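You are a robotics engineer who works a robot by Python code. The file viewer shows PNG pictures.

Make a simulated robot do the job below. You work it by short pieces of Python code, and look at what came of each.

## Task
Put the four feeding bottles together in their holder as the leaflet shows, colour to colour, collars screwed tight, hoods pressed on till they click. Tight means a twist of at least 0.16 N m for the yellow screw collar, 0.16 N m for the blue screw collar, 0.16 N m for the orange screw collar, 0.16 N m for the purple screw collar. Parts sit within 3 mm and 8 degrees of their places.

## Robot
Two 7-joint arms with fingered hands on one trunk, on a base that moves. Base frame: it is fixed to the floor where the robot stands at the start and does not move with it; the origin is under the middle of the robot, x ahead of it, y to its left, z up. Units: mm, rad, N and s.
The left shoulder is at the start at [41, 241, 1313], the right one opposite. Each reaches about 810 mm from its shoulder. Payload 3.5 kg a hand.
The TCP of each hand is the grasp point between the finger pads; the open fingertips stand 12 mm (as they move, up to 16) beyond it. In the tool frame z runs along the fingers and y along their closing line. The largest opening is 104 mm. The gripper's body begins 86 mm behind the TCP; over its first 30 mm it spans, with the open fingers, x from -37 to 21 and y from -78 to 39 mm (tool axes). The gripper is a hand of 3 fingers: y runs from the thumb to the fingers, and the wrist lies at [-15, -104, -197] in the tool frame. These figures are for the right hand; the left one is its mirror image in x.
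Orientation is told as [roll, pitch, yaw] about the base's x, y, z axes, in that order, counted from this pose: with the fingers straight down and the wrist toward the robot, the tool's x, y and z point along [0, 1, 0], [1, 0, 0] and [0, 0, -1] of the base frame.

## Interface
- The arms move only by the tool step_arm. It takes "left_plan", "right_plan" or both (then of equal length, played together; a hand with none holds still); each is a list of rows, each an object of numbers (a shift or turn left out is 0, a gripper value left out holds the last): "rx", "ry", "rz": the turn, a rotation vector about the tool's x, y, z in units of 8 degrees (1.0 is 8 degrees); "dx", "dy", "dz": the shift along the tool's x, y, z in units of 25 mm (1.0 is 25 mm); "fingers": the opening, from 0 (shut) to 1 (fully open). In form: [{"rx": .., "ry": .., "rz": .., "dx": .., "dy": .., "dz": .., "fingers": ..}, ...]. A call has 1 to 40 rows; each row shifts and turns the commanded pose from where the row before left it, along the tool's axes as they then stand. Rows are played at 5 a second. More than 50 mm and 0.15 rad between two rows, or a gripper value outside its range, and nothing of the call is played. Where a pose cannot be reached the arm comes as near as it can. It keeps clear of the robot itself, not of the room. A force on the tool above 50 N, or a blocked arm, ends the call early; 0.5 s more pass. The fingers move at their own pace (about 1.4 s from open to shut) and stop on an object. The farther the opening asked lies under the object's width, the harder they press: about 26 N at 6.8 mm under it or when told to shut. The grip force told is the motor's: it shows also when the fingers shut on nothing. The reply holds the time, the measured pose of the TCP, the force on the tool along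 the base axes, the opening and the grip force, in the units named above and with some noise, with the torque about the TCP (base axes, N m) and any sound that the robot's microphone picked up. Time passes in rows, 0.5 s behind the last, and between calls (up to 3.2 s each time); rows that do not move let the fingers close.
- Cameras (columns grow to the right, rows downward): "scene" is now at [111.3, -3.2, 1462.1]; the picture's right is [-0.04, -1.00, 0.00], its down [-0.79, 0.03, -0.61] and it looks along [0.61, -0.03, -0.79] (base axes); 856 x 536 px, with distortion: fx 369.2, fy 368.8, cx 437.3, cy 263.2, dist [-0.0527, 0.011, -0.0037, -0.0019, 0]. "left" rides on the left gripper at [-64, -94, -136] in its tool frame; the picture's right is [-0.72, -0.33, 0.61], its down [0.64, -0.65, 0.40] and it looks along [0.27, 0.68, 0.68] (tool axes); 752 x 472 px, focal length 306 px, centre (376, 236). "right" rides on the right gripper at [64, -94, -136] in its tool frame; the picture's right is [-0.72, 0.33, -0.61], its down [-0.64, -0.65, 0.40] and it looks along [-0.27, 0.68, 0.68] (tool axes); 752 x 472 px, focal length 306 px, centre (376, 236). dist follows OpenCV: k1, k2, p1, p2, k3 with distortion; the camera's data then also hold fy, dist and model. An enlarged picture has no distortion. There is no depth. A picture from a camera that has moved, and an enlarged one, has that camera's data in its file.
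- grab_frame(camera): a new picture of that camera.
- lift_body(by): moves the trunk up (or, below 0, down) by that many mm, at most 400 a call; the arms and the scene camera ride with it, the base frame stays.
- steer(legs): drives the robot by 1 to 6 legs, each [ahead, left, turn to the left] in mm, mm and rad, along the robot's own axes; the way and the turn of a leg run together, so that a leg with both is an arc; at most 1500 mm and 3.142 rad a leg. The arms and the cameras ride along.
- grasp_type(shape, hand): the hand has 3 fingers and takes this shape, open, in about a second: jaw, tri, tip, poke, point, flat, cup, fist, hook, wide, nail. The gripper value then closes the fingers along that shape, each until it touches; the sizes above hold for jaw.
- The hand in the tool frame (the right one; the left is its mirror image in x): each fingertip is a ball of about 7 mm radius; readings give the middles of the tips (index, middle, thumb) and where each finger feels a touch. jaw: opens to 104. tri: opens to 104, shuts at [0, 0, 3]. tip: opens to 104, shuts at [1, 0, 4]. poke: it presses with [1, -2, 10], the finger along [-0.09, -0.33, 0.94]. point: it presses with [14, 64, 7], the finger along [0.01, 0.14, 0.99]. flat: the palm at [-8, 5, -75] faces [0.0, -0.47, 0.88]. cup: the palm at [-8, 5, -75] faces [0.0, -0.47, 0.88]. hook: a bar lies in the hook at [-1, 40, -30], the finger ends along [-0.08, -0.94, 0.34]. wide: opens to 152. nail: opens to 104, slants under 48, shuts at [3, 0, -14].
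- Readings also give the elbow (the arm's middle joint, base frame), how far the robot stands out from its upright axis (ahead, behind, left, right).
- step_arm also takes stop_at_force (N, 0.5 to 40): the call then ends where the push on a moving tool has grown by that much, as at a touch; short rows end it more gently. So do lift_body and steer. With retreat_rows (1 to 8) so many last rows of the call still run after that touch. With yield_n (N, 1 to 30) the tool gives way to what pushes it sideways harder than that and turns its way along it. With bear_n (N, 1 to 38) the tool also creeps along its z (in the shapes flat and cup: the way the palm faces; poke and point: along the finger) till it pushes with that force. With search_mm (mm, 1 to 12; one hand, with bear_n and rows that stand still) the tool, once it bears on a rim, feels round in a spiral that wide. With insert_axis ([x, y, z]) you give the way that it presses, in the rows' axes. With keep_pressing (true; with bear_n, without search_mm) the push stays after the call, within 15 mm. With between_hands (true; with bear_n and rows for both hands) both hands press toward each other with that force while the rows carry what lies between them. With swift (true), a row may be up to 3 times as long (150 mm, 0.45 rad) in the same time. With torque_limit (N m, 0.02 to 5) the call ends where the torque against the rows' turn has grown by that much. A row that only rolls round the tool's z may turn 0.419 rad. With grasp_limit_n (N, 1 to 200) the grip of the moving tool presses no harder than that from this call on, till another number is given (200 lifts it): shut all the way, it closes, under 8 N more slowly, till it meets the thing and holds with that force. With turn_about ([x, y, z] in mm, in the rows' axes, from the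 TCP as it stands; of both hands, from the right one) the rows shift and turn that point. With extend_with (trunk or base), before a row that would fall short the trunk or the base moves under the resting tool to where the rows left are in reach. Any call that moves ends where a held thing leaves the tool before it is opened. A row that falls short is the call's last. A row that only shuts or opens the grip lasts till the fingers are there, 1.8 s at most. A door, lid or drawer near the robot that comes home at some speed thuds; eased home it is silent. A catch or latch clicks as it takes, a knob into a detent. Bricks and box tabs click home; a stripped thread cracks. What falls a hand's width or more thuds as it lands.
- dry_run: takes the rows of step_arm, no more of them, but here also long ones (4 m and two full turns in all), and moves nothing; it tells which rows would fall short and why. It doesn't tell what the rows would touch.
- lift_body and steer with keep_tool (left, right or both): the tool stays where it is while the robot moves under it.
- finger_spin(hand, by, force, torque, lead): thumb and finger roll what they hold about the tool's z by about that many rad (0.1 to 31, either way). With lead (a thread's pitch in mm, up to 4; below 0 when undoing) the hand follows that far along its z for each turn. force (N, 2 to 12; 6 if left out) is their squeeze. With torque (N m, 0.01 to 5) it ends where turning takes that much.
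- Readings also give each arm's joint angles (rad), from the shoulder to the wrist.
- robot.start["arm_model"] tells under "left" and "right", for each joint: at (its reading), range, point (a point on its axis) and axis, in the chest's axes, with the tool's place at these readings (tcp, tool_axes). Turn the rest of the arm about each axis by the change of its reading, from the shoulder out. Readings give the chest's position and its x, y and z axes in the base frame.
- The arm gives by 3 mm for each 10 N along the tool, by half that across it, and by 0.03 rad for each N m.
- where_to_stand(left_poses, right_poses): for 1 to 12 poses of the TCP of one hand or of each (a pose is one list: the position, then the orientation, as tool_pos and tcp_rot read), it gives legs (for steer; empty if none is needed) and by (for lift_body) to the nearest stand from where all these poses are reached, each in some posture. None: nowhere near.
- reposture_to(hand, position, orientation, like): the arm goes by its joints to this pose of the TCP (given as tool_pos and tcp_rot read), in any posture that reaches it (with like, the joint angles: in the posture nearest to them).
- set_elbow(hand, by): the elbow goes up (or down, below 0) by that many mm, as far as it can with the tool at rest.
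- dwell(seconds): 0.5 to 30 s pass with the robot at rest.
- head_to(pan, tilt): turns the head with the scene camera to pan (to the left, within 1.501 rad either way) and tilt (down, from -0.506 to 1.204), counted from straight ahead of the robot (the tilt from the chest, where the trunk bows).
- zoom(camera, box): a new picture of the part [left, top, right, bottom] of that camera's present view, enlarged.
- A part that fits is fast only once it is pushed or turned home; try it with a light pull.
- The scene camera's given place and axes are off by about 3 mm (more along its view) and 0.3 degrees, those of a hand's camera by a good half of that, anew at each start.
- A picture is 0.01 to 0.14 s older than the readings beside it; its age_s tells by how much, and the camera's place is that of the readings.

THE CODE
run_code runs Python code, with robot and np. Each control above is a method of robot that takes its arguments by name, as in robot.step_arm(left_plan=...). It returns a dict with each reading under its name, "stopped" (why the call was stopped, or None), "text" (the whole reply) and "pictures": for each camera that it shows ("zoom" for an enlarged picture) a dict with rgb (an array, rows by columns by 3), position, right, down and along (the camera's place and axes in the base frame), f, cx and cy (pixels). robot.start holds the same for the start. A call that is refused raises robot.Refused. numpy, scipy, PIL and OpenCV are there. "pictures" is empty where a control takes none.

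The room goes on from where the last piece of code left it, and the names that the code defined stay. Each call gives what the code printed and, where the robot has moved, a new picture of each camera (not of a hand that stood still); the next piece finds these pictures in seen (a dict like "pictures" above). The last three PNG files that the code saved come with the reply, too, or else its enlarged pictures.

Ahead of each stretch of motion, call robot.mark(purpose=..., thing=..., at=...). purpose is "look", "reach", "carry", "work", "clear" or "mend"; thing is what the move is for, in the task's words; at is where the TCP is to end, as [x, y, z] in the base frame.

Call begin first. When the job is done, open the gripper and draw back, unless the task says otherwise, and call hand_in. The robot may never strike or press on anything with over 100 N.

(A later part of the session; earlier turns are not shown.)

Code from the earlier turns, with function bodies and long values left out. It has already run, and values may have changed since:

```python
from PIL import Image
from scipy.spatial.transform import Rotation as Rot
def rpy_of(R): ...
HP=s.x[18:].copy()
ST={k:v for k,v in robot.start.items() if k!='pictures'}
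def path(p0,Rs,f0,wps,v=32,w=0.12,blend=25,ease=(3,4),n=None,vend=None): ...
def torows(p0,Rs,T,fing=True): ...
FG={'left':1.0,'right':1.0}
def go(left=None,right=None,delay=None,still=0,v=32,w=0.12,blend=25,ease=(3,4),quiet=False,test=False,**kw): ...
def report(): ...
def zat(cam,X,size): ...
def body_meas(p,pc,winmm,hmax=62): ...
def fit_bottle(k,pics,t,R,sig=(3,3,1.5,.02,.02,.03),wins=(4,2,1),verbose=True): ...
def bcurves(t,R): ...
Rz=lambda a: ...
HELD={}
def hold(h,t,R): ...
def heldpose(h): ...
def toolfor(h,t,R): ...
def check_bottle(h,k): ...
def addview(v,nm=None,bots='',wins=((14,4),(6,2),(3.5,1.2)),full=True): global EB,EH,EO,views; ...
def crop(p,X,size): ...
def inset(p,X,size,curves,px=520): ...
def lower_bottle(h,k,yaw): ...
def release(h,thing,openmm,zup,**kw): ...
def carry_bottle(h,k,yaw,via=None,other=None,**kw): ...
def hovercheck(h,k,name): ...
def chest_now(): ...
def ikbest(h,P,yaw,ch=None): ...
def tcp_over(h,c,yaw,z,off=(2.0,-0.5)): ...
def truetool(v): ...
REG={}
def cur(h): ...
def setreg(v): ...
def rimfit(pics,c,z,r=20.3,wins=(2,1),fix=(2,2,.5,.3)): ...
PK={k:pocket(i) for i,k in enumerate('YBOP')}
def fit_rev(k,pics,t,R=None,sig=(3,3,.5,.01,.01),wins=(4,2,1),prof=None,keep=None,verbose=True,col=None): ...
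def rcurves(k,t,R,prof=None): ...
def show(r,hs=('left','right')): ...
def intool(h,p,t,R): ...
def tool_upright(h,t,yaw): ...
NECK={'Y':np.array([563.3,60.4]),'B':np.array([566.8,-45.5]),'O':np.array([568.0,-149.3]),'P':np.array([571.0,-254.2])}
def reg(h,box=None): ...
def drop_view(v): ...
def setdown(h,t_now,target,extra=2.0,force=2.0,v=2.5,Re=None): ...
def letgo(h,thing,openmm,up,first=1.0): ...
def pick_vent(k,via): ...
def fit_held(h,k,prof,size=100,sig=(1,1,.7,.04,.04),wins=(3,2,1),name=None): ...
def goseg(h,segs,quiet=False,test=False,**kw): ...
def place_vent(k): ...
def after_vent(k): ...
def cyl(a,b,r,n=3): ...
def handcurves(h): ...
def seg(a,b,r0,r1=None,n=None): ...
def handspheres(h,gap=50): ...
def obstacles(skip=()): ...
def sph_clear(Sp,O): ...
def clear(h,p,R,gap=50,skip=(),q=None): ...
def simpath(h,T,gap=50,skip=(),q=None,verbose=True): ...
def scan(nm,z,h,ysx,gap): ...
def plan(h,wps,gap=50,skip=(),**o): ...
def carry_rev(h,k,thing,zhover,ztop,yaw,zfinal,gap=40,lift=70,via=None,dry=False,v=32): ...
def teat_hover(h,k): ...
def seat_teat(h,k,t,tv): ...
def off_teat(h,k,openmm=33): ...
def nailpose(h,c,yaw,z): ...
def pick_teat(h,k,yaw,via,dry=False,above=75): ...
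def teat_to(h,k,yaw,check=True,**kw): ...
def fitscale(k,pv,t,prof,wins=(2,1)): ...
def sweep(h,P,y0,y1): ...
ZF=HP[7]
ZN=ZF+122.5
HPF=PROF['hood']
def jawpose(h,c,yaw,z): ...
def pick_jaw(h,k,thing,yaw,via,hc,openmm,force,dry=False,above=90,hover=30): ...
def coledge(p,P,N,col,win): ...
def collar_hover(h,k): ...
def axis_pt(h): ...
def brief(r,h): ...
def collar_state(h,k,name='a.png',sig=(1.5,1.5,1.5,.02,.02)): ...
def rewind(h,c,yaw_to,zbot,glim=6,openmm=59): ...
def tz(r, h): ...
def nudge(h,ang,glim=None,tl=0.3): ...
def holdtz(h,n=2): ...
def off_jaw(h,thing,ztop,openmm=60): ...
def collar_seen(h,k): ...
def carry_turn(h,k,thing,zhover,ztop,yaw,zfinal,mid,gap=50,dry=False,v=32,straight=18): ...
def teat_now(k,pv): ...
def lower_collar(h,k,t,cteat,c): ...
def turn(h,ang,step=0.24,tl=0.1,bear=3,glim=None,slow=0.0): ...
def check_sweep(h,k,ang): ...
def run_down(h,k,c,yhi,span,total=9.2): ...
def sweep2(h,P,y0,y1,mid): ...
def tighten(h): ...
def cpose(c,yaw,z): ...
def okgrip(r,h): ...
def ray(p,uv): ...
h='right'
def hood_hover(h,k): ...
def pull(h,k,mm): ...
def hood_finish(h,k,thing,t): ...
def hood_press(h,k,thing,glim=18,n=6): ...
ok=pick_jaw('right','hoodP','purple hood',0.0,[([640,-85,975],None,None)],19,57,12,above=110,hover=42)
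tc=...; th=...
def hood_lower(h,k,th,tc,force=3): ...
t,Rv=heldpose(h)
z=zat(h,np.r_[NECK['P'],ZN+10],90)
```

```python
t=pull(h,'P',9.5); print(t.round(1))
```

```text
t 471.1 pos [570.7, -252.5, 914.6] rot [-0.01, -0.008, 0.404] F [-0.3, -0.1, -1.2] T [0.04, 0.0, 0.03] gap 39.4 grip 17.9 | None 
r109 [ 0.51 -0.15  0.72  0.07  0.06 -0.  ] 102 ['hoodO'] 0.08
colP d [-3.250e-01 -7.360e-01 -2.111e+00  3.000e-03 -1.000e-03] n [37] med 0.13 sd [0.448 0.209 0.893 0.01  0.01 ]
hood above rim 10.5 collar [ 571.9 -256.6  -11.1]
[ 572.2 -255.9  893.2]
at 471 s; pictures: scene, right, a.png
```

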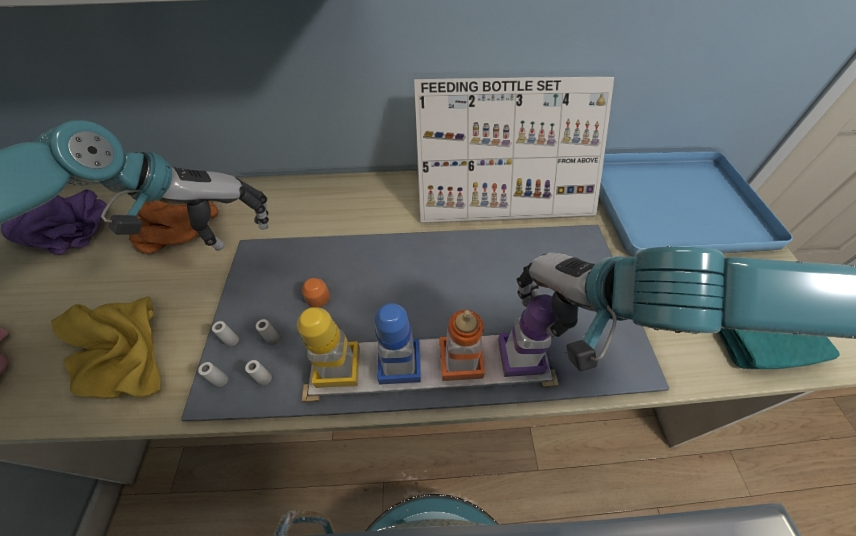

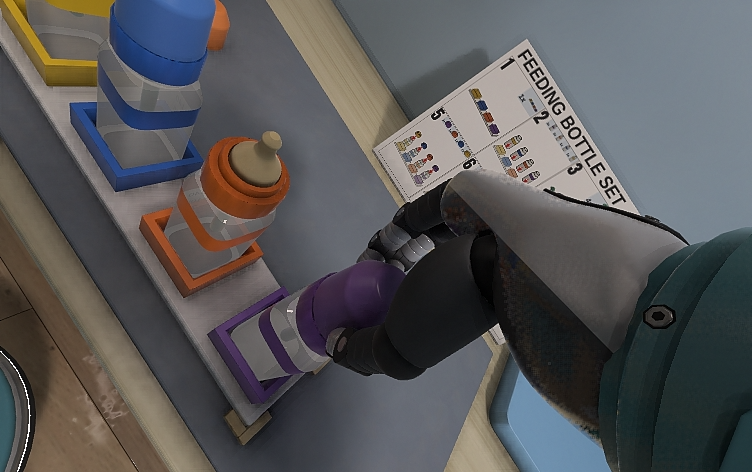

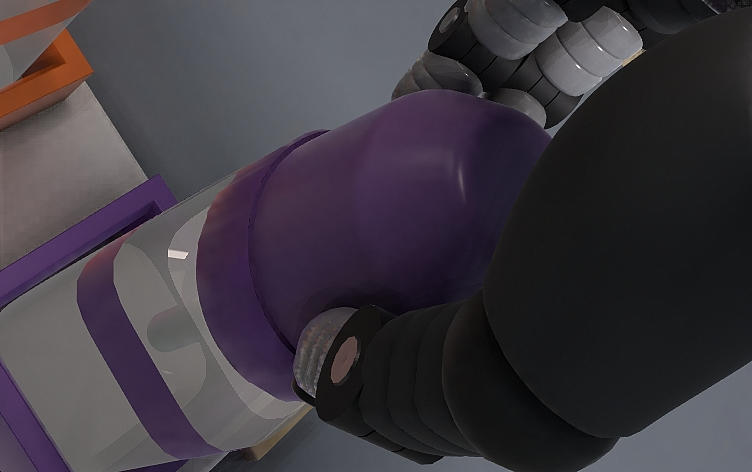

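```python
print(hood_finish(h,'P','purple hood',t))
print(cur('left')[0],FG['left'])
for yaw in (-0.7,-0.9,-1.1):
    print(yaw); pick_jaw('left','hoodO','orange hood',yaw,[],19,57,12,dry=True,above=95,hover=42)
plan('right',[([600,-330,985],None,None),([600,-430,990],0.3,None)],58)
```

```text
t 472.6 pos [570.2, -251.7, 911.1] rot [-0.013, -0.009, 0.405] F [-0.2, -0.1, 1.2] T [0.03, 0.01, -0.01] gap 39.4 grip 18.4 | stopped in row 4 (right hand): the force on the tool changed by as much as was asked; the commanded pose now lies on the row's line, as far along as the tool got 
hood above rim 6.9
t 474.8 pos [569.6, -252.7, 960.6] rot [-0.012, -0.008, 0.407] F [0.1, 0.9, -0.1] T [0.0, 0.0, -0.01] gap 56.7 grip 0.1 | None 
r110 [-0.02 -0.45 -0.15  0.01 -0.03 -0.04] 113 ['hoodO'] 0.07
hoodP d [-1.059 -0.794  1.035 -0.02   0.022] n [47] med 0.07 sd [0.465 0.311 0.803 0.01  0.015]
bottle [ 571.5 -255.1  760.5] [-0.001 -0.003 -0.01 ] hood [ 570.1 -255.8  890.5] 7.8 [0.02  0.021]
True
[739.49527981 212.12482819 915.54851716] 0.5576923076923076
-0.7
left ik err 0.3 elbow [ 453.  342. 1110.] q [ 1.25  0.78 -1.75  1.44  1.2  -0.42  0.13] {'wrist': (89, 'Y'), 'cuff': (76, 'stand'), 'cam': (33, 'Y'), 'palm': (72, 'stand'), 'thumb': (34, 'stand'), 'fing': (122, 'Y'), 'fore': (92, 'Y')}
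9 every row is in reach
-0.9
left ik err 0.1 elbow [ 452.  338. 1102.] q [ 1.21  0.76 -1.66  1.34  1.61 -0.48 -0.47] {'wrist': (108, 'Y'), 'cuff': (79, 'stand'), 'cam': (58, 'Y'), 'palm': (76, 'stand'), 'thumb': (36, 'stand'), 'fing': (115, 'Y'), 'fore': (111, 'Y')}
9 every row is in reach
-1.1
left ik err 0.2 elbow [ 455.  328. 1092.] q [ 1.17  0.72 -1.55  1.23  1.84 -0.63 -0.9 ] {'wrist': (117, 'stand'), 'cuff': (85, 'stand'), 'cam': (83, 'Y'), 'palm': (81, 'stand'), 'thumb': (42, 'stand'), 'fing': (107, 'Y'), 'fore': (119, 'stand')}
9 every row is in reach
right ik err 0.1 elbow [ 274. -632. 1210.] q [ 1.39  1.56 -1.37  2.26  1.2  -0.91  0.51] {'wrist': (191, 'P'), 'cuff': (149, 'P'), 'cam': (167, 'P'), 'palm': (84, 'P'), 'thumb': (17, 'P'), 'fing': (15, 'P'), 'fore': (192, 'P')}
9 every row is in reach
at 475 s; pictures: scene, right, a.png
```

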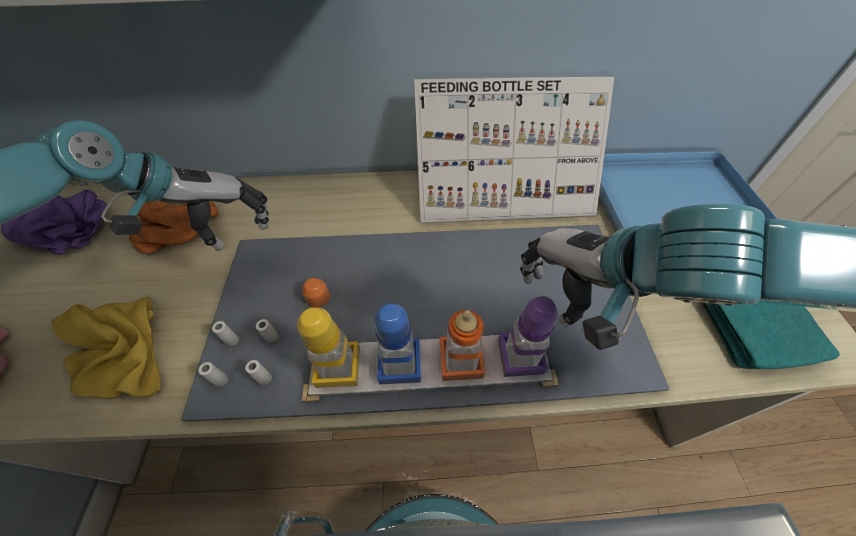

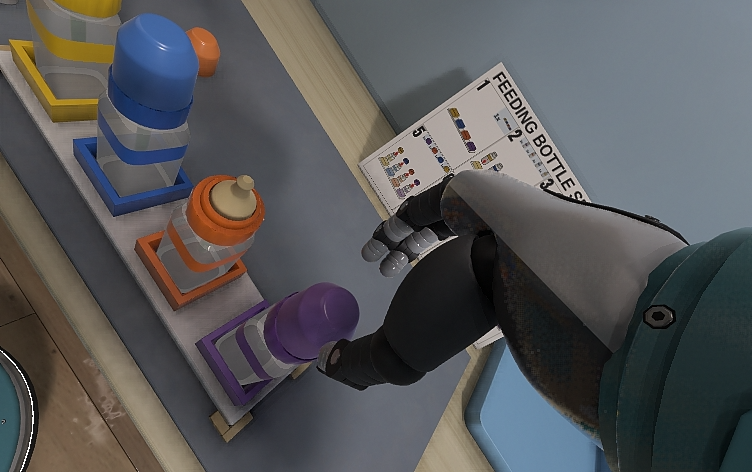

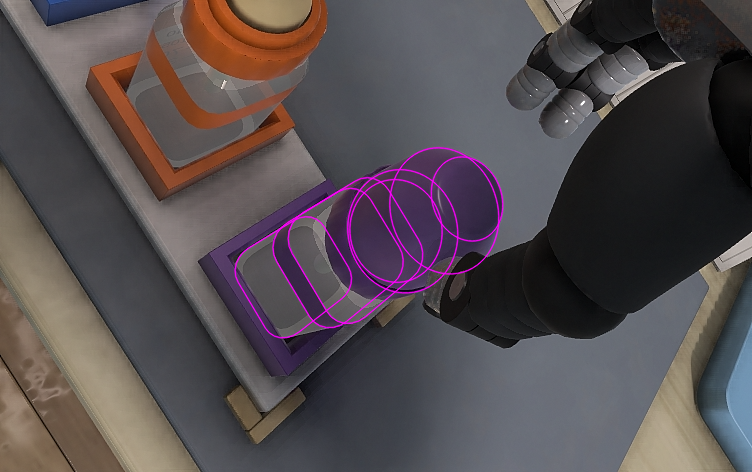

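```python
W=[([585,-300,982],None,None),([620,-420,990],0.4,None)]
T=plan('right',W,58)
robot.mark(purpose='clear',thing='purple hood',at=[620,-420,990])
r=go(right=W,v=30); REG.pop('right',None)
h='left'
ok=pick_jaw('left','hoodO','orange hood',-0.9,[],19,57,12,above=95,hover=42); print(ok, ST.get('left_touch'))
for yaw in (-0.3,-0.6):
    carry_turn(h,'O','orange hood',ZN+26,ZN+64,yaw,ZN+6.5,[(700,30,905),(645,-105,975)],gap=48,straight=45,dry=True)
```

```text
right ik err 0.3 elbow [ 296. -628. 1204.] q [ 1.41  1.48 -1.37  2.17  1.29 -0.9   0.37] {'wrist': (192, 'P'), 'cuff': (150, 'P'), 'cam': (168, 'P'), 'palm': (85, 'P'), 'thumb': (18, 'P'), 'fing': (15, 'P'), 'fore': (193, 'P')}
9 every row is in reach
t 477.2 stopped: None 
  right tool_pos: [618.4, -420.8, 990.3]; tcp_rot: [0.006, 0.004, 0.397]; contact_force: [-0.5, -1.1, 0.3]; wrist_torque: [-0.02, 0.01, -0.02]; finger_gap: 56.7; grip_force: 0.1; fingertips: [[5.8, 36.7, 4.2], [-9.9, 36.4, 3.7], [-0.4, -36.9, 2.2]]; joint angles: [1.358, 1.478, -1.319, 2.164, 1.292, -0.909, 0.363]; elbow: [294.0, -626.9, 1203.2]
left ik err 0.1 elbow [ 452.  338. 1102.] q [ 1.21  0.76 -1.66  1.34  1.61 -0.48 -0.47] {'wrist': (108, 'Y'), 'cuff': (79, 'stand'), 'cam': (58, 'Y'), 'palm': (76, 'stand'), 'thumb': (36, 'stand'), 'fing': (115, 'Y'), 'fore': (111, 'Y')}
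9 every row is in reach
t 479.1 stopped: None 
  left tool_pos: [714.8, 118.8, 812.8]; tcp_rot: [-0.004, -0.003, -0.898]; contact_force: [0.7, 0.7, 0.2]; wrist_torque: [0.04, -0.04, -0.01]; finger_gap: 57.9; grip_force: 0.1; fingertips: [[-6.2, 35.5, 4.1], [10.9, 36.5, 3.8], [0.0, -36.8, 2.6]]; joint angles: [1.286, 0.82, -1.646, 1.457, 1.557, -0.553, -0.36]; elbow: [449.0, 353.6, 1123.5]
l111 [ 0.39 -0.08 -0.11  0.02  0.02  0.03] 21 ['hoodO'] 0.06
hoodO d [ 0.037  0.063 -0.02   0.002 -0.002] n [97] med 0.05 sd [0.142 0.121 0.187 0.006 0.006]
hover [ 0.2  0.1 41.9]
before grip [ 2.9 -0.1 21.9]
t 482.8 stopped: None 
  left tool_pos: [715.0, 117.6, 771.1]; tcp_rot: [0.0, 0.001, -0.898]; contact_force: [0.3, -0.5, -1.7]; mean force: [0.05, -0.06, 0.14]; wrist_torque: [-0.01, 0.02, 0.0]; finger_gap: 39.6; grip_force: 11.6; fingertips: [[-5.6, 25.9, 3.4], [10.7, 26.6, 3.5], [-0.6, -29.6, 3.4]]; touch: [[-6.3, 21.0, 3.9], [8.9, 21.1, 4.8], [-0.9, -23.8, 3.4]]; joint angles: [1.192, 0.759, -1.625, 1.339, 1.597, -0.497, -0.468]; elbow: [448.4, 336.2, 1098.2]
hoodO d [-1.35  -0.056 -0.112  0.009 -0.006] n [64] med 0.06 sd [0.303 0.225 0.548 0.01  0.017]
in tool [ 1.78 -0.88 21.98] tilt [-0.007 -0.01 ]
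True [[-6.3, 21.0, 3.9], [8.9, 21.1, 4.8], [-0.9, -23.8, 3.4]]
left ik err 0.3 elbow [ 533.  170. 1133.] q [ 1.43  0.16 -1.65  2.04  0.63 -1.58  1.59] {'wrist': (109, 'Y'), 'cuff': (87, 'Y'), 'cam': (46, 'Y'), 'palm': (82, 'stand'), 'thumb': (31, 'B'), 'fing': (57, 'P'), 'fore': (112, 'Y')}
18 every row is in reach
part clears 30 O
left ik err 0.3 elbow [ 532.  199. 1140.] q [ 1.45  0.26 -1.66  2.06  0.68 -1.33  1.3 ] {'wrist': (109, 'Y'), 'cuff': (87, 'stand'), 'cam': (49, 'Y'), 'palm': (82, 'stand'), 'thumb': (37, 'B'), 'fing': (47, 'P'), 'fore': (112, 'Y')}
18 every row is in reach
part clears 31 O
at 483 s; pictures: scene, right, left, a.png
```

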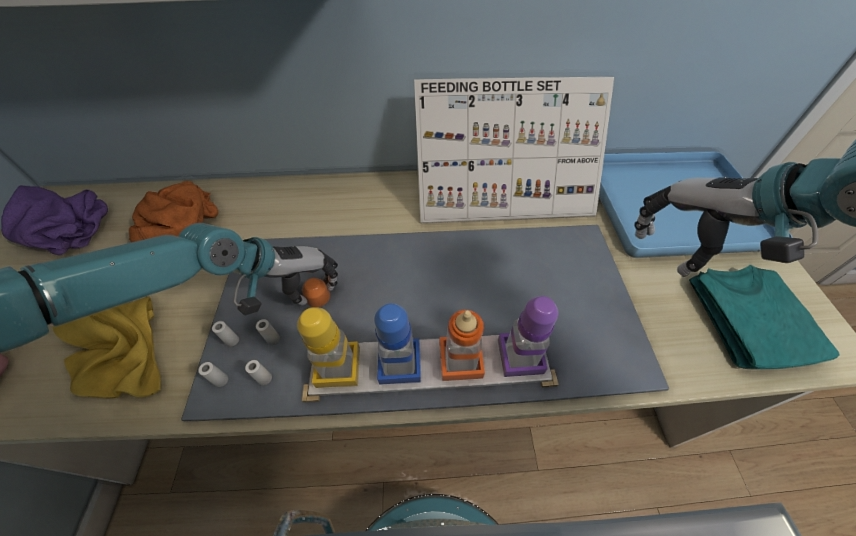

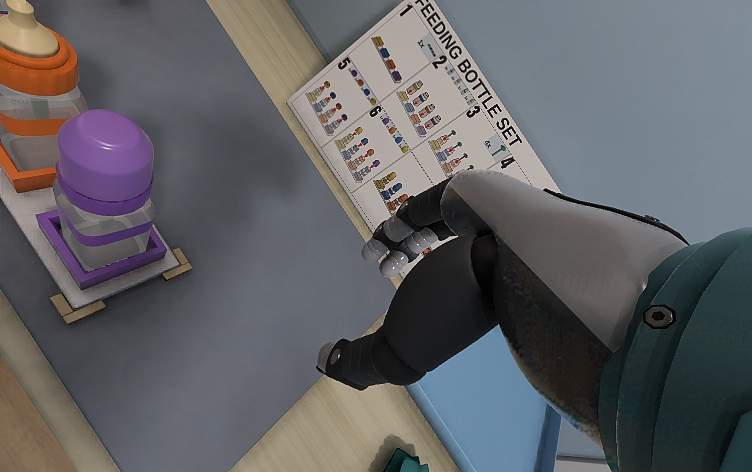

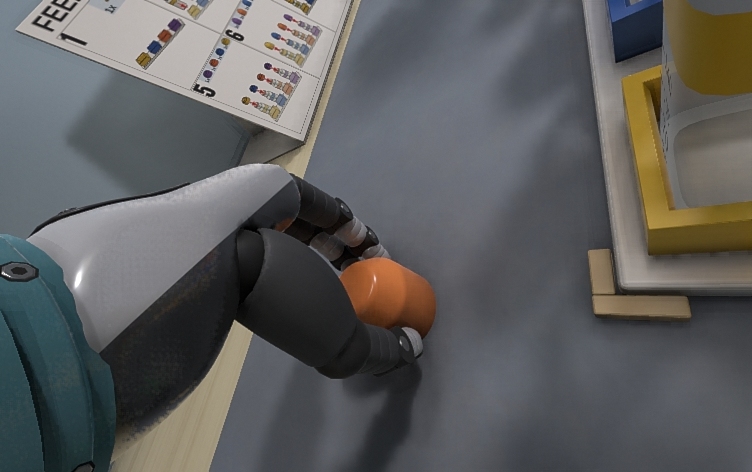

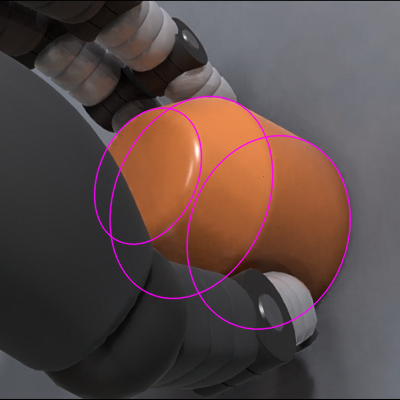

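```python
r=carry_turn(h,'O','orange hood',ZN+26,ZN+64,-0.55,ZN+6.5,[(705,30,910),(648,-105,977)],gap=48,straight=50)
if r is not None and not r['stopped']: th,tc,nb=hood_hover(h,'O')
```

```text
left ik err 0.3 elbow [ 533.  195. 1141.] q [ 1.45  0.24 -1.66  2.06  0.67 -1.37  1.36] {'wrist': (109, 'Y'), 'cuff': (86, 'stand'), 'cam': (52, 'Y'), 'palm': (82, 'stand'), 'thumb': (39, 'B'), 'fing': (49, 'P'), 'fore': (112, 'Y')}
19 every row is in reach
part clears 29 O
t 486.9 stopped: None 
  left tool_pos: [569.3, -151.1, 930.7]; tcp_rot: [-0.01, 0.004, -0.557]; contact_force: [0.4, 0.5, 0.1]; wrist_torque: [-0.04, -0.01, 0.01]; finger_gap: 39.5; grip_force: 12.4; fingertips: [[-5.6, 25.9, 3.4], [10.7, 26.6, 3.5], [-0.7, -30.5, 2.2]]; touch: [[-5.9, 21.6, 4.0], [8.5, 20.7, 4.2], [-2.0, -24.1, 2.1]]; joint angles: [1.459, 0.237, -1.663, 2.051, 0.681, -1.367, 1.346]; elbow: [533.4, 195.2, 1144.1]
hoodO d [-0.317 -0.487 -0.228 -0.001  0.004] n [37] med 0.05 sd [0.773 0.222 0.739 0.01  0.023]
in tool [ 1.2  -0.89 22.21] tilt [ 0.005 -0.006]
l112 [ 0.41  0.63  0.51 -0.05  0.   -0.02] 94 [] 0.07
colO d [ 0.408 -0.48   0.03  -0.    -0.   ] n [60] med 0.16 sd [0.189 0.153 0.294 0.005 0.005]
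hoodO d [ 0.792 -0.556  0.255 -0.001  0.003] n [39] med 0.06 sd [0.524 0.174 0.441 0.007 0.009]
neck [ 570.1 -150.3  882.8] collar [ 570.5 -150.8  869.8] hood(kin) [ 568.7 -149.6  908.8] hood(seen) [ 569.5 -150.1  909. ] above rim 26.3 tilt [ 0.006 -0.006]
at 487 s; pictures: scene, left, a.png, b.png
```

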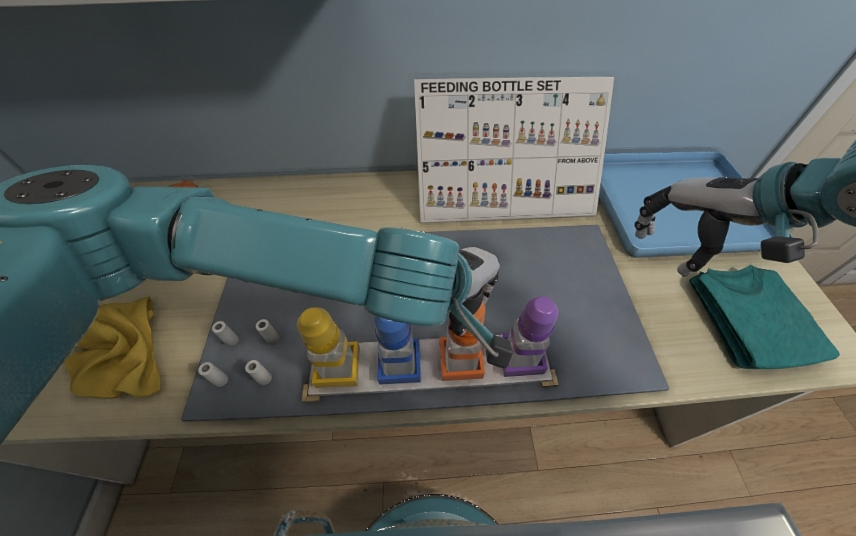

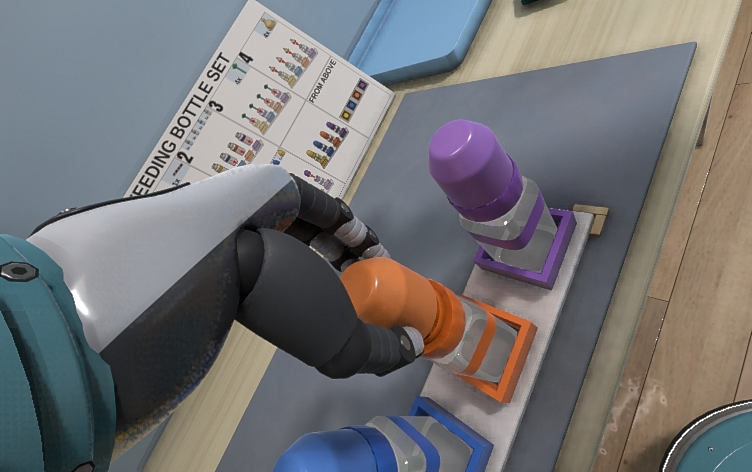

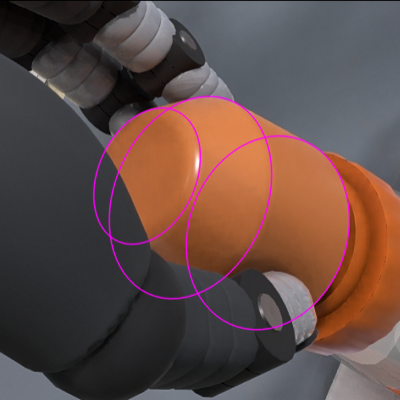

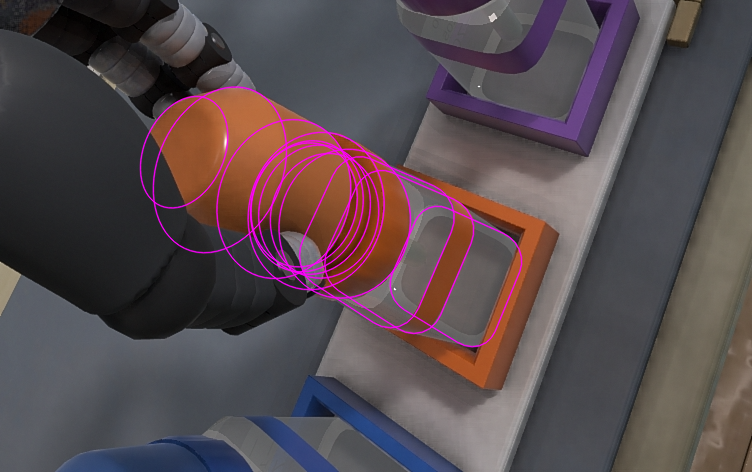

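```python
r=hood_lower(h,'O',th,tc)
t,Rv=heldpose(h)
z=zat(h,np.r_[NECK['O'],ZN+10],90); Image.fromarray(z['rgb']).save('a.png')
if t[2]-ZN<9.8: print('snap',hood_press(h,'O','orange hood'))
```

```text
t 489.2 stopped: stopped in row 8 (left hand): the force on the tool changed by as much as was asked; the commanded pose now lies on the row's line, as far along as the tool got 
  left tool_pos: [569.0, -152.7, 913.9]; tcp_rot: [-0.01, -0.009, -0.557]; contact_force: [0.8, 0.1, 1.2]; wrist_torque: [0.02, 0.0, -0.02]; finger_gap: 39.5; grip_force: 12.1; fingertips: [[-5.6, 25.9, 3.4], [10.7, 26.6, 3.5], [-0.7, -30.5, 2.2]]; touch: [[-5.2, 20.6, 4.0], [10.0, 21.4, 4.7], [-0.7, -25.4, 3.2]]; joint angles: [1.417, 0.239, -1.691, 2.032, 0.618, -1.339, 1.353]; elbow: [529.6, 192.7, 1133.2]
t 489.2 pos [569.0, -152.7, 913.9] rot [-0.01, -0.009, -0.557] F [0.8, 0.1, 1.2] T [0.02, 0.0, -0.02] gap 39.5 grip 12.1 | stopped in row 8 (left hand): the force on the tool changed by as much as was asked; the commanded pose now lies on the row's line, as far along as the tool got 
hood [ 569.2 -151.2  891.4] above rim 8.6 tilt [-0.001  0.002]
t 490.9 pos [568.6, -153.5, 911.3] rot [-0.012, -0.014, -0.558] F [-1.1, 0.7, 10.2] T [0.08, 0.08, 0.02] gap 39.1 grip 18.2 | None ['heard: snap']
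[[-4.7, 25.4, 4.2], [11.1, 25.1, 4.4], [-0.7, -30.5, 2.2]] [[-3.8, 21.7, 4.2], [9.5, 21.1, 4.2], [-1.5, -24.9, 3.1]]
hoodO d [ 0.425  0.255  0.48  -0.001  0.01 ] n [39] med 0.11 sd [0.756 0.322 0.708 0.013 0.018]
in tool [ 1.63 -0.66 21.73] tilt [0.005 0.007]
hood [ 568.9 -151.6  889.2] above rim 6.5 tilt [0.005 0.007]
snap True
at 491 s; pictures: scene, left, a.png, b.png
```

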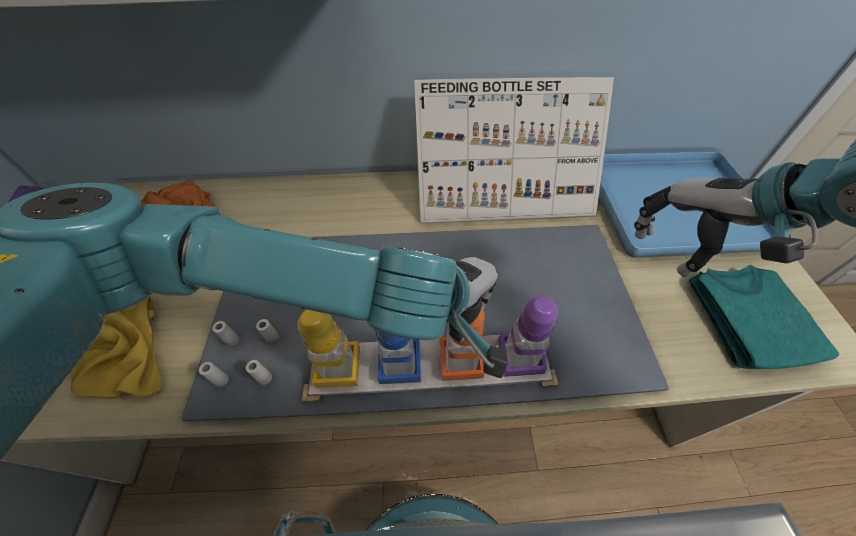

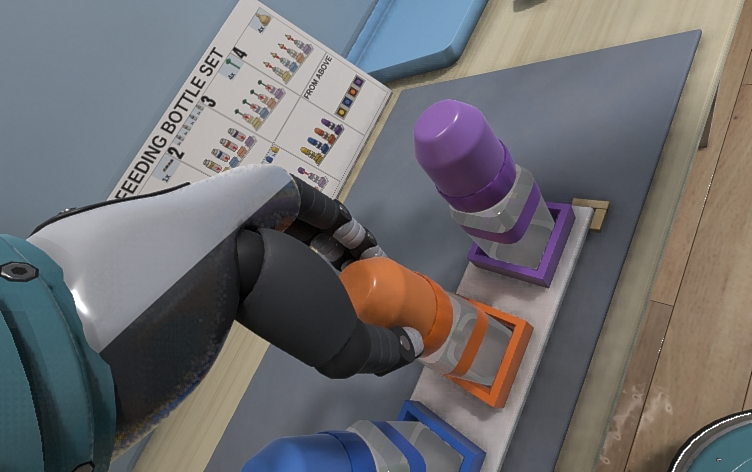

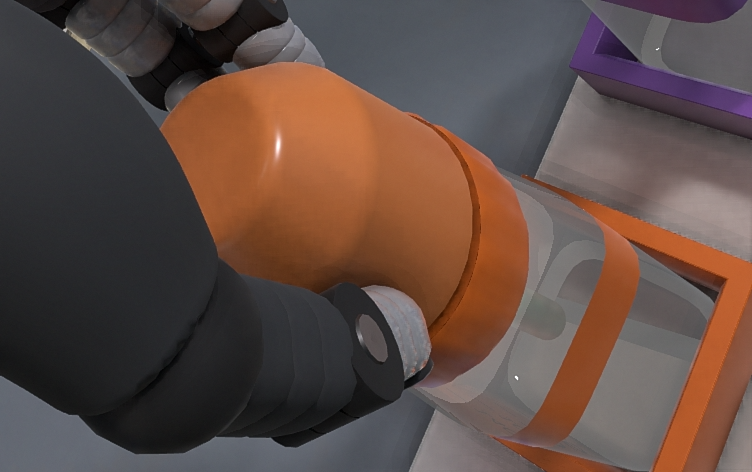

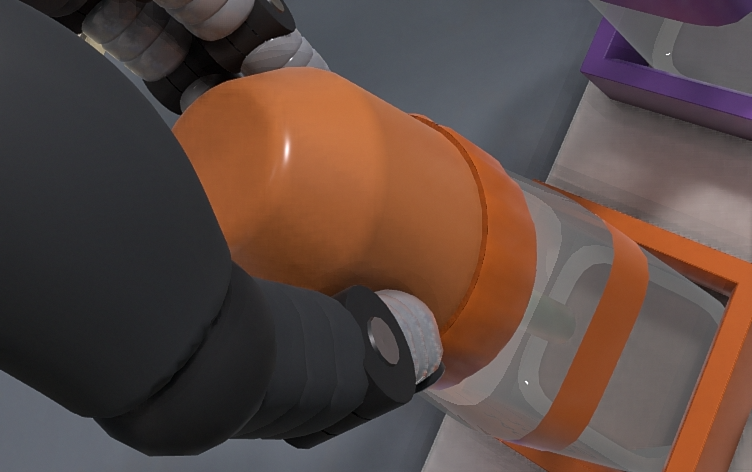

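```python
t=pull(h,'O',9.5); print(t.round(1))
```

```text
t 491.8 pos [568.4, -152.7, 914.2] rot [-0.011, -0.009, -0.558] F [-0.3, 0.2, -1.0] T [0.01, 0.01, -0.02] gap 38.2 grip 17.7 | None 
l113 [-0.5   0.43  1.89 -0.01 -0.05  0.03] 82 [] 0.07
colO d [-3.670e-01 -3.190e-01 -2.232e+00  1.000e-03 -2.000e-03] n [48] med 0.16 sd [0.457 0.191 0.89  0.009 0.01 ]
hood above rim 10.2 collar [ 569.1 -150.6  -11.5]
[ 569.5 -150.3  892.9]
at 492 s; pictures: scene, left, a.png
```

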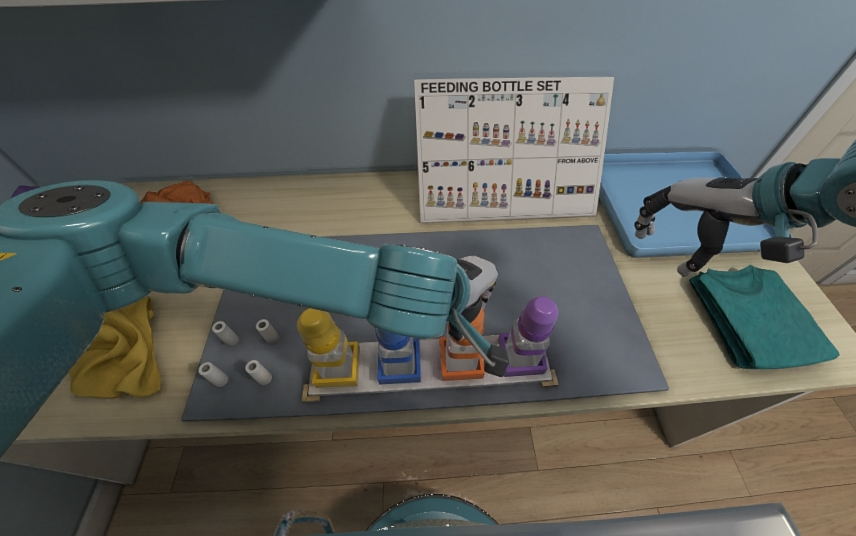

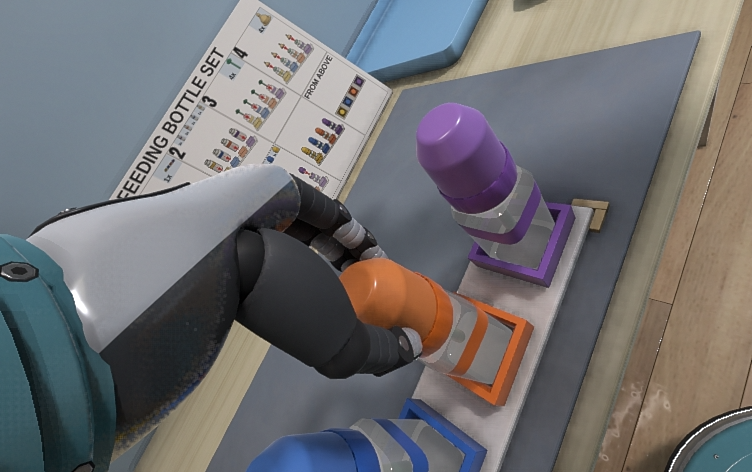

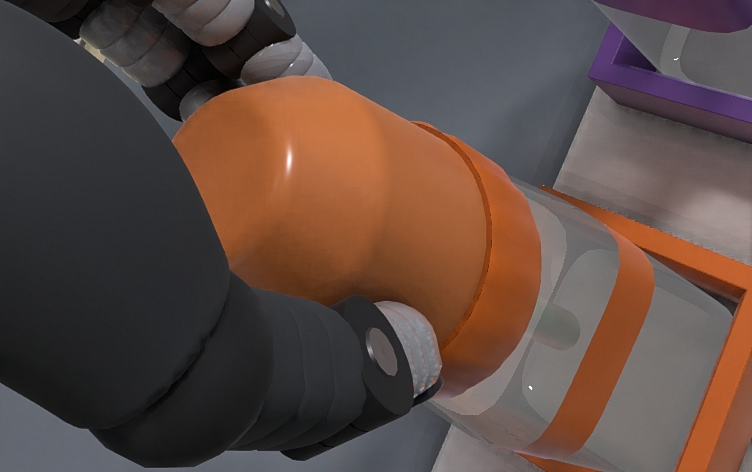

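```python
ok=hood_finish(h,'O','orange hood',t); print(ok)
if ok:
    W=[([590,-115,992],None,None),([625,215,1005],-0.6,None)]
    p,R=cur(h); T=path(p,R,FG[h],W,v=32); q,worst,em=simpath(h,T,58)
    txt=robot.dry_run(left_plan=torows(p,R,T,False))['text'].split('\n')[0]; print(txt)
    if 'every row' in txt and min(v[0] for v in worst.values())>10:
        robot.mark(purpose='clear',thing='orange hood',at=[625,215,1005])
        r=go(left=W,v=32); REG.pop(h,None)
```

```text
t 493.2 pos [568.6, -152.1, 913.2] rot [-0.011, -0.009, -0.558] F [0.7, -0.3, 0.7] T [0.02, 0.0, 0.03] gap 38.2 grip 18.2 | stopped in row 4 (left hand): the force on the tool changed by as much as was asked; the commanded pose now lies on the row's line, as far along as the tool got 
hood above rim 8.0
t 495.3 pos [568.8, -152.8, 960.2] rot [-0.011, -0.011, -0.558] F [-0.7, 0.8, 0.3] T [-0.02, -0.01, 0.0] gap 57.6 grip 0.0 | None 
l114 [-1.38 -0.1   0.85  0.   -0.09  0.01] 83 [] 0.04
hoodO d [ 0.291 -0.296  0.208 -0.004  0.011] n [52] med 0.07 sd [0.715 0.317 0.82  0.012 0.014]
bottle [ 567.7 -150.5  760.3] [-0.    -0.002 -0.02 ] hood [ 567.6 -150.7  889.5] 6.8 [0.008 0.004]
True
left ik err 0.1 elbow [ 316.  444. 1209.] q [ 1.57  1.42 -1.49  2.12  1.46 -0.91  0.13] {'wrist': (183, 'B'), 'cuff': (144, 'B'), 'cam': (167, 'B'), 'palm': (86, 'O'), 'thumb': (17, 'O'), 'fing': (18, 'O'), 'fore': (174, 'Y')}
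every row is in reach
t 498.9 stopped: None 
  left tool_pos: [624.6, 214.7, 1006.1]; tcp_rot: [-0.001, 0.005, -0.597]; contact_force: [-0.4, -0.3, -0.7]; wrist_torque: [-0.01, 0.0, 0.0]; finger_gap: 57.6; grip_force: 0.0; fingertips: [[-4.6, 36.1, 4.4], [10.7, 36.3, 3.8], [0.0, -37.5, 2.8]]; joint angles: [1.518, 1.415, -1.424, 2.122, 1.456, -0.929, 0.136]; elbow: [317.1, 444.4, 1205.3]
at 499 s; pictures: scene, left, a.png
```

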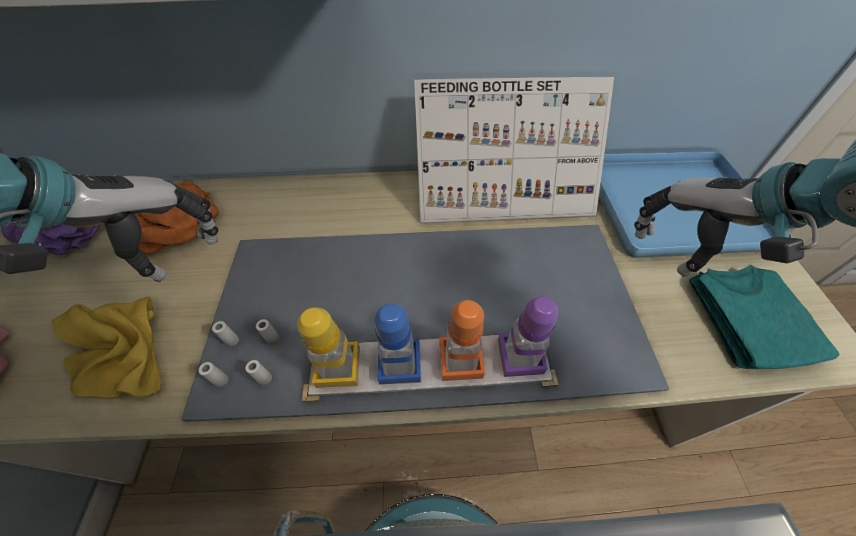

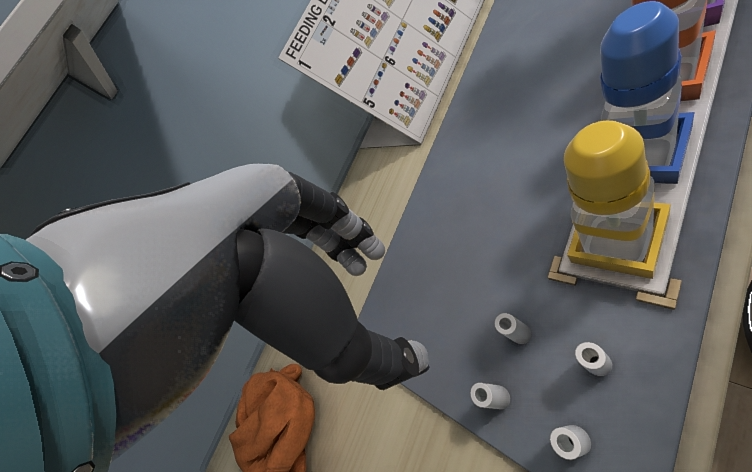

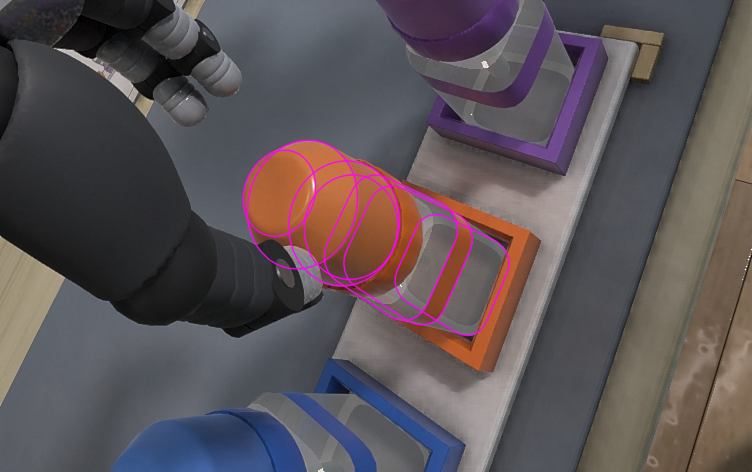

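```python
ps=reg('scene'); pl=reg('left'); pr=reg('right')
ims=[]
for k in 'YBOP':
    X=np.r_[PK[k],ZF+90]
    pics=[zat('scene',X,220)]
    if k in 'YB': pics.append(zat('left',X,200))
    if k in 'P': pics.append(zat('right',X,200))
    tb,Rb=fit_bottle(k,pics,np.r_[PK[k],ZF],Rz(HP[2]),sig=(2,2,1,.02,.02,.05),wins=(4,2,1),verbose=False)
    th,Rh=fit_rev('hood'+k,pics,tb+Rb@[0,0,129],Rb,prof=HPF,sig=(1.5,1.5,1.5,.02,.02),wins=(3,2,1),verbose=False)
    print(k,'bottle-pocket',(tb-np.r_[PK[k],ZF]).round(1),'angles deg',np.degrees(Rot.from_matrix(Rb@Rz(-HP[2])).as_euler('xyz')).round(1),'hood on bottle',(Rb.T@(th-tb)-[0,0,129]).round(1),'tilt deg',np.degrees(Rh[:2,2]).round(1))
s=zat('scene',[568,-97,845],300); Image.fromarray(s['rgb']).save('a.png')
s=robot.zoom(camera='scene',box=[490,150,615,222])['pictures']['zoom']; Image.fromarray(s['rgb']).save('b.png')
s=zat('left',[565,30,860],240); Image.fromarray(s['rgb']).save('c.png')
```

```text
s115 [-0.16 -0.17 -0.02  0.   -0.01 -0.02] 135 [] 0.07
l116 [-0.53  0.29  0.51 -0.06 -0.08 -0.01] 83 [] 0.13
r117 [ 0.37 -0.68  0.18  0.05  0.02  0.03] 57 [] 0.1
Y bottle-pocket [0.  0.6 0.4] angles deg [ 1.   0.4 -1.4] hood on bottle [-0.3  1.6  0.7] tilt deg [ 0.9 -1.7]
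B bottle-pocket [-0.5  0.   0.5] angles deg [ 0.2  0.9 -0.3] hood on bottle [-0.8  0.3  0.3] tilt deg [ 0.7 -0. ]
O bottle-pocket [-0.8 -0.4 -0.3] angles deg [ 0.   0.9 -2.4] hood on bottle [-0.5 -0.5  0.2] tilt deg [0.9 0.5]
P bottle-pocket [-0.6 -0.3 -1. ] angles deg [ 0.2  0.7 -1.3] hood on bottle [-1.1  0.2  1. ] tilt deg [-0.1 -0.2]
at 499 s; pictures: a.png, b.png, c.png
```

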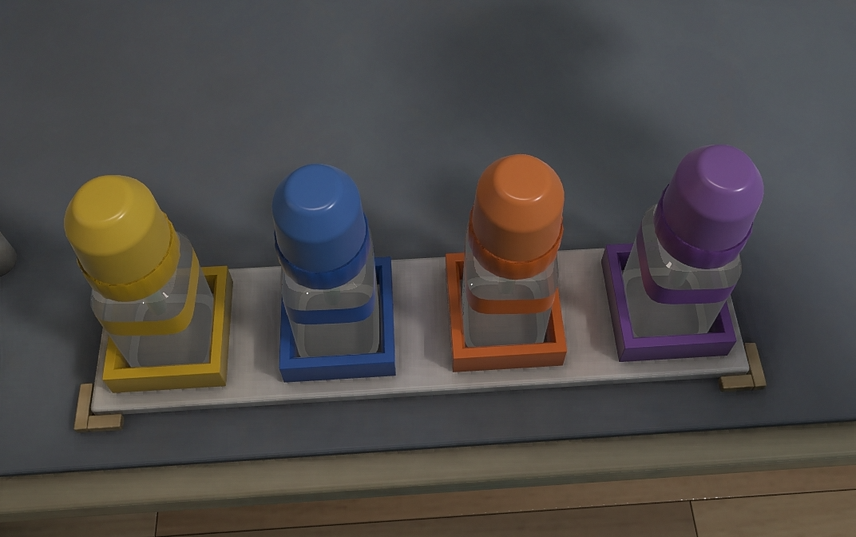

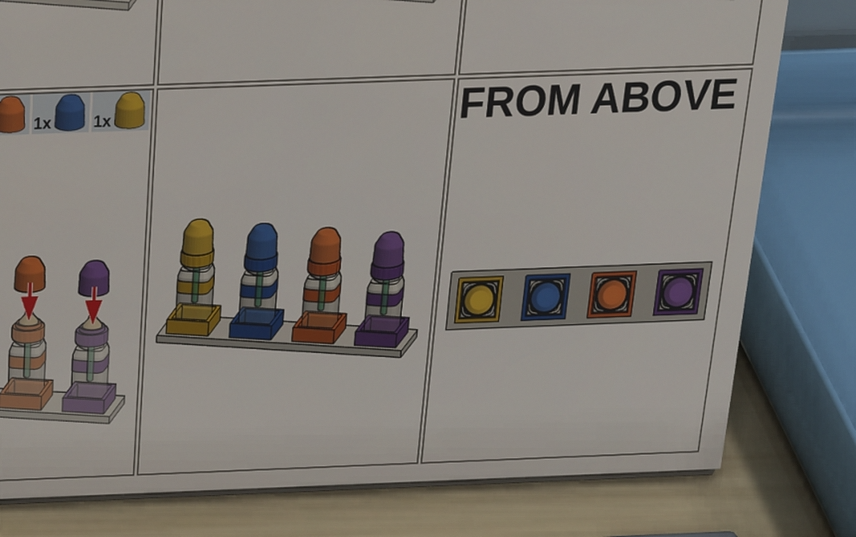

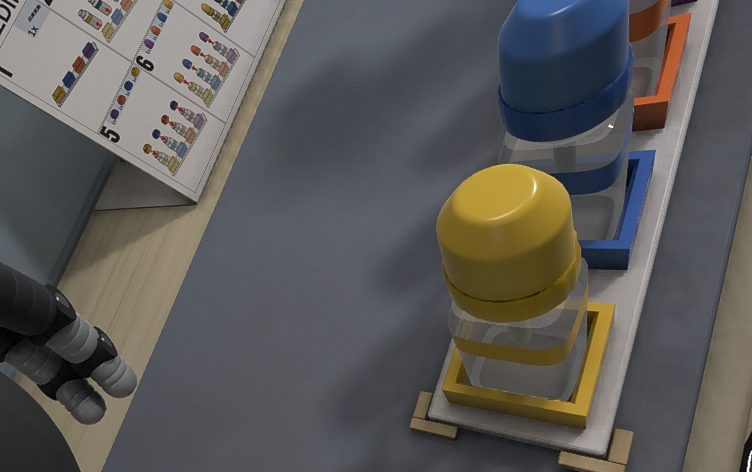

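Request:
hand_in()

```text
Handed in.
```

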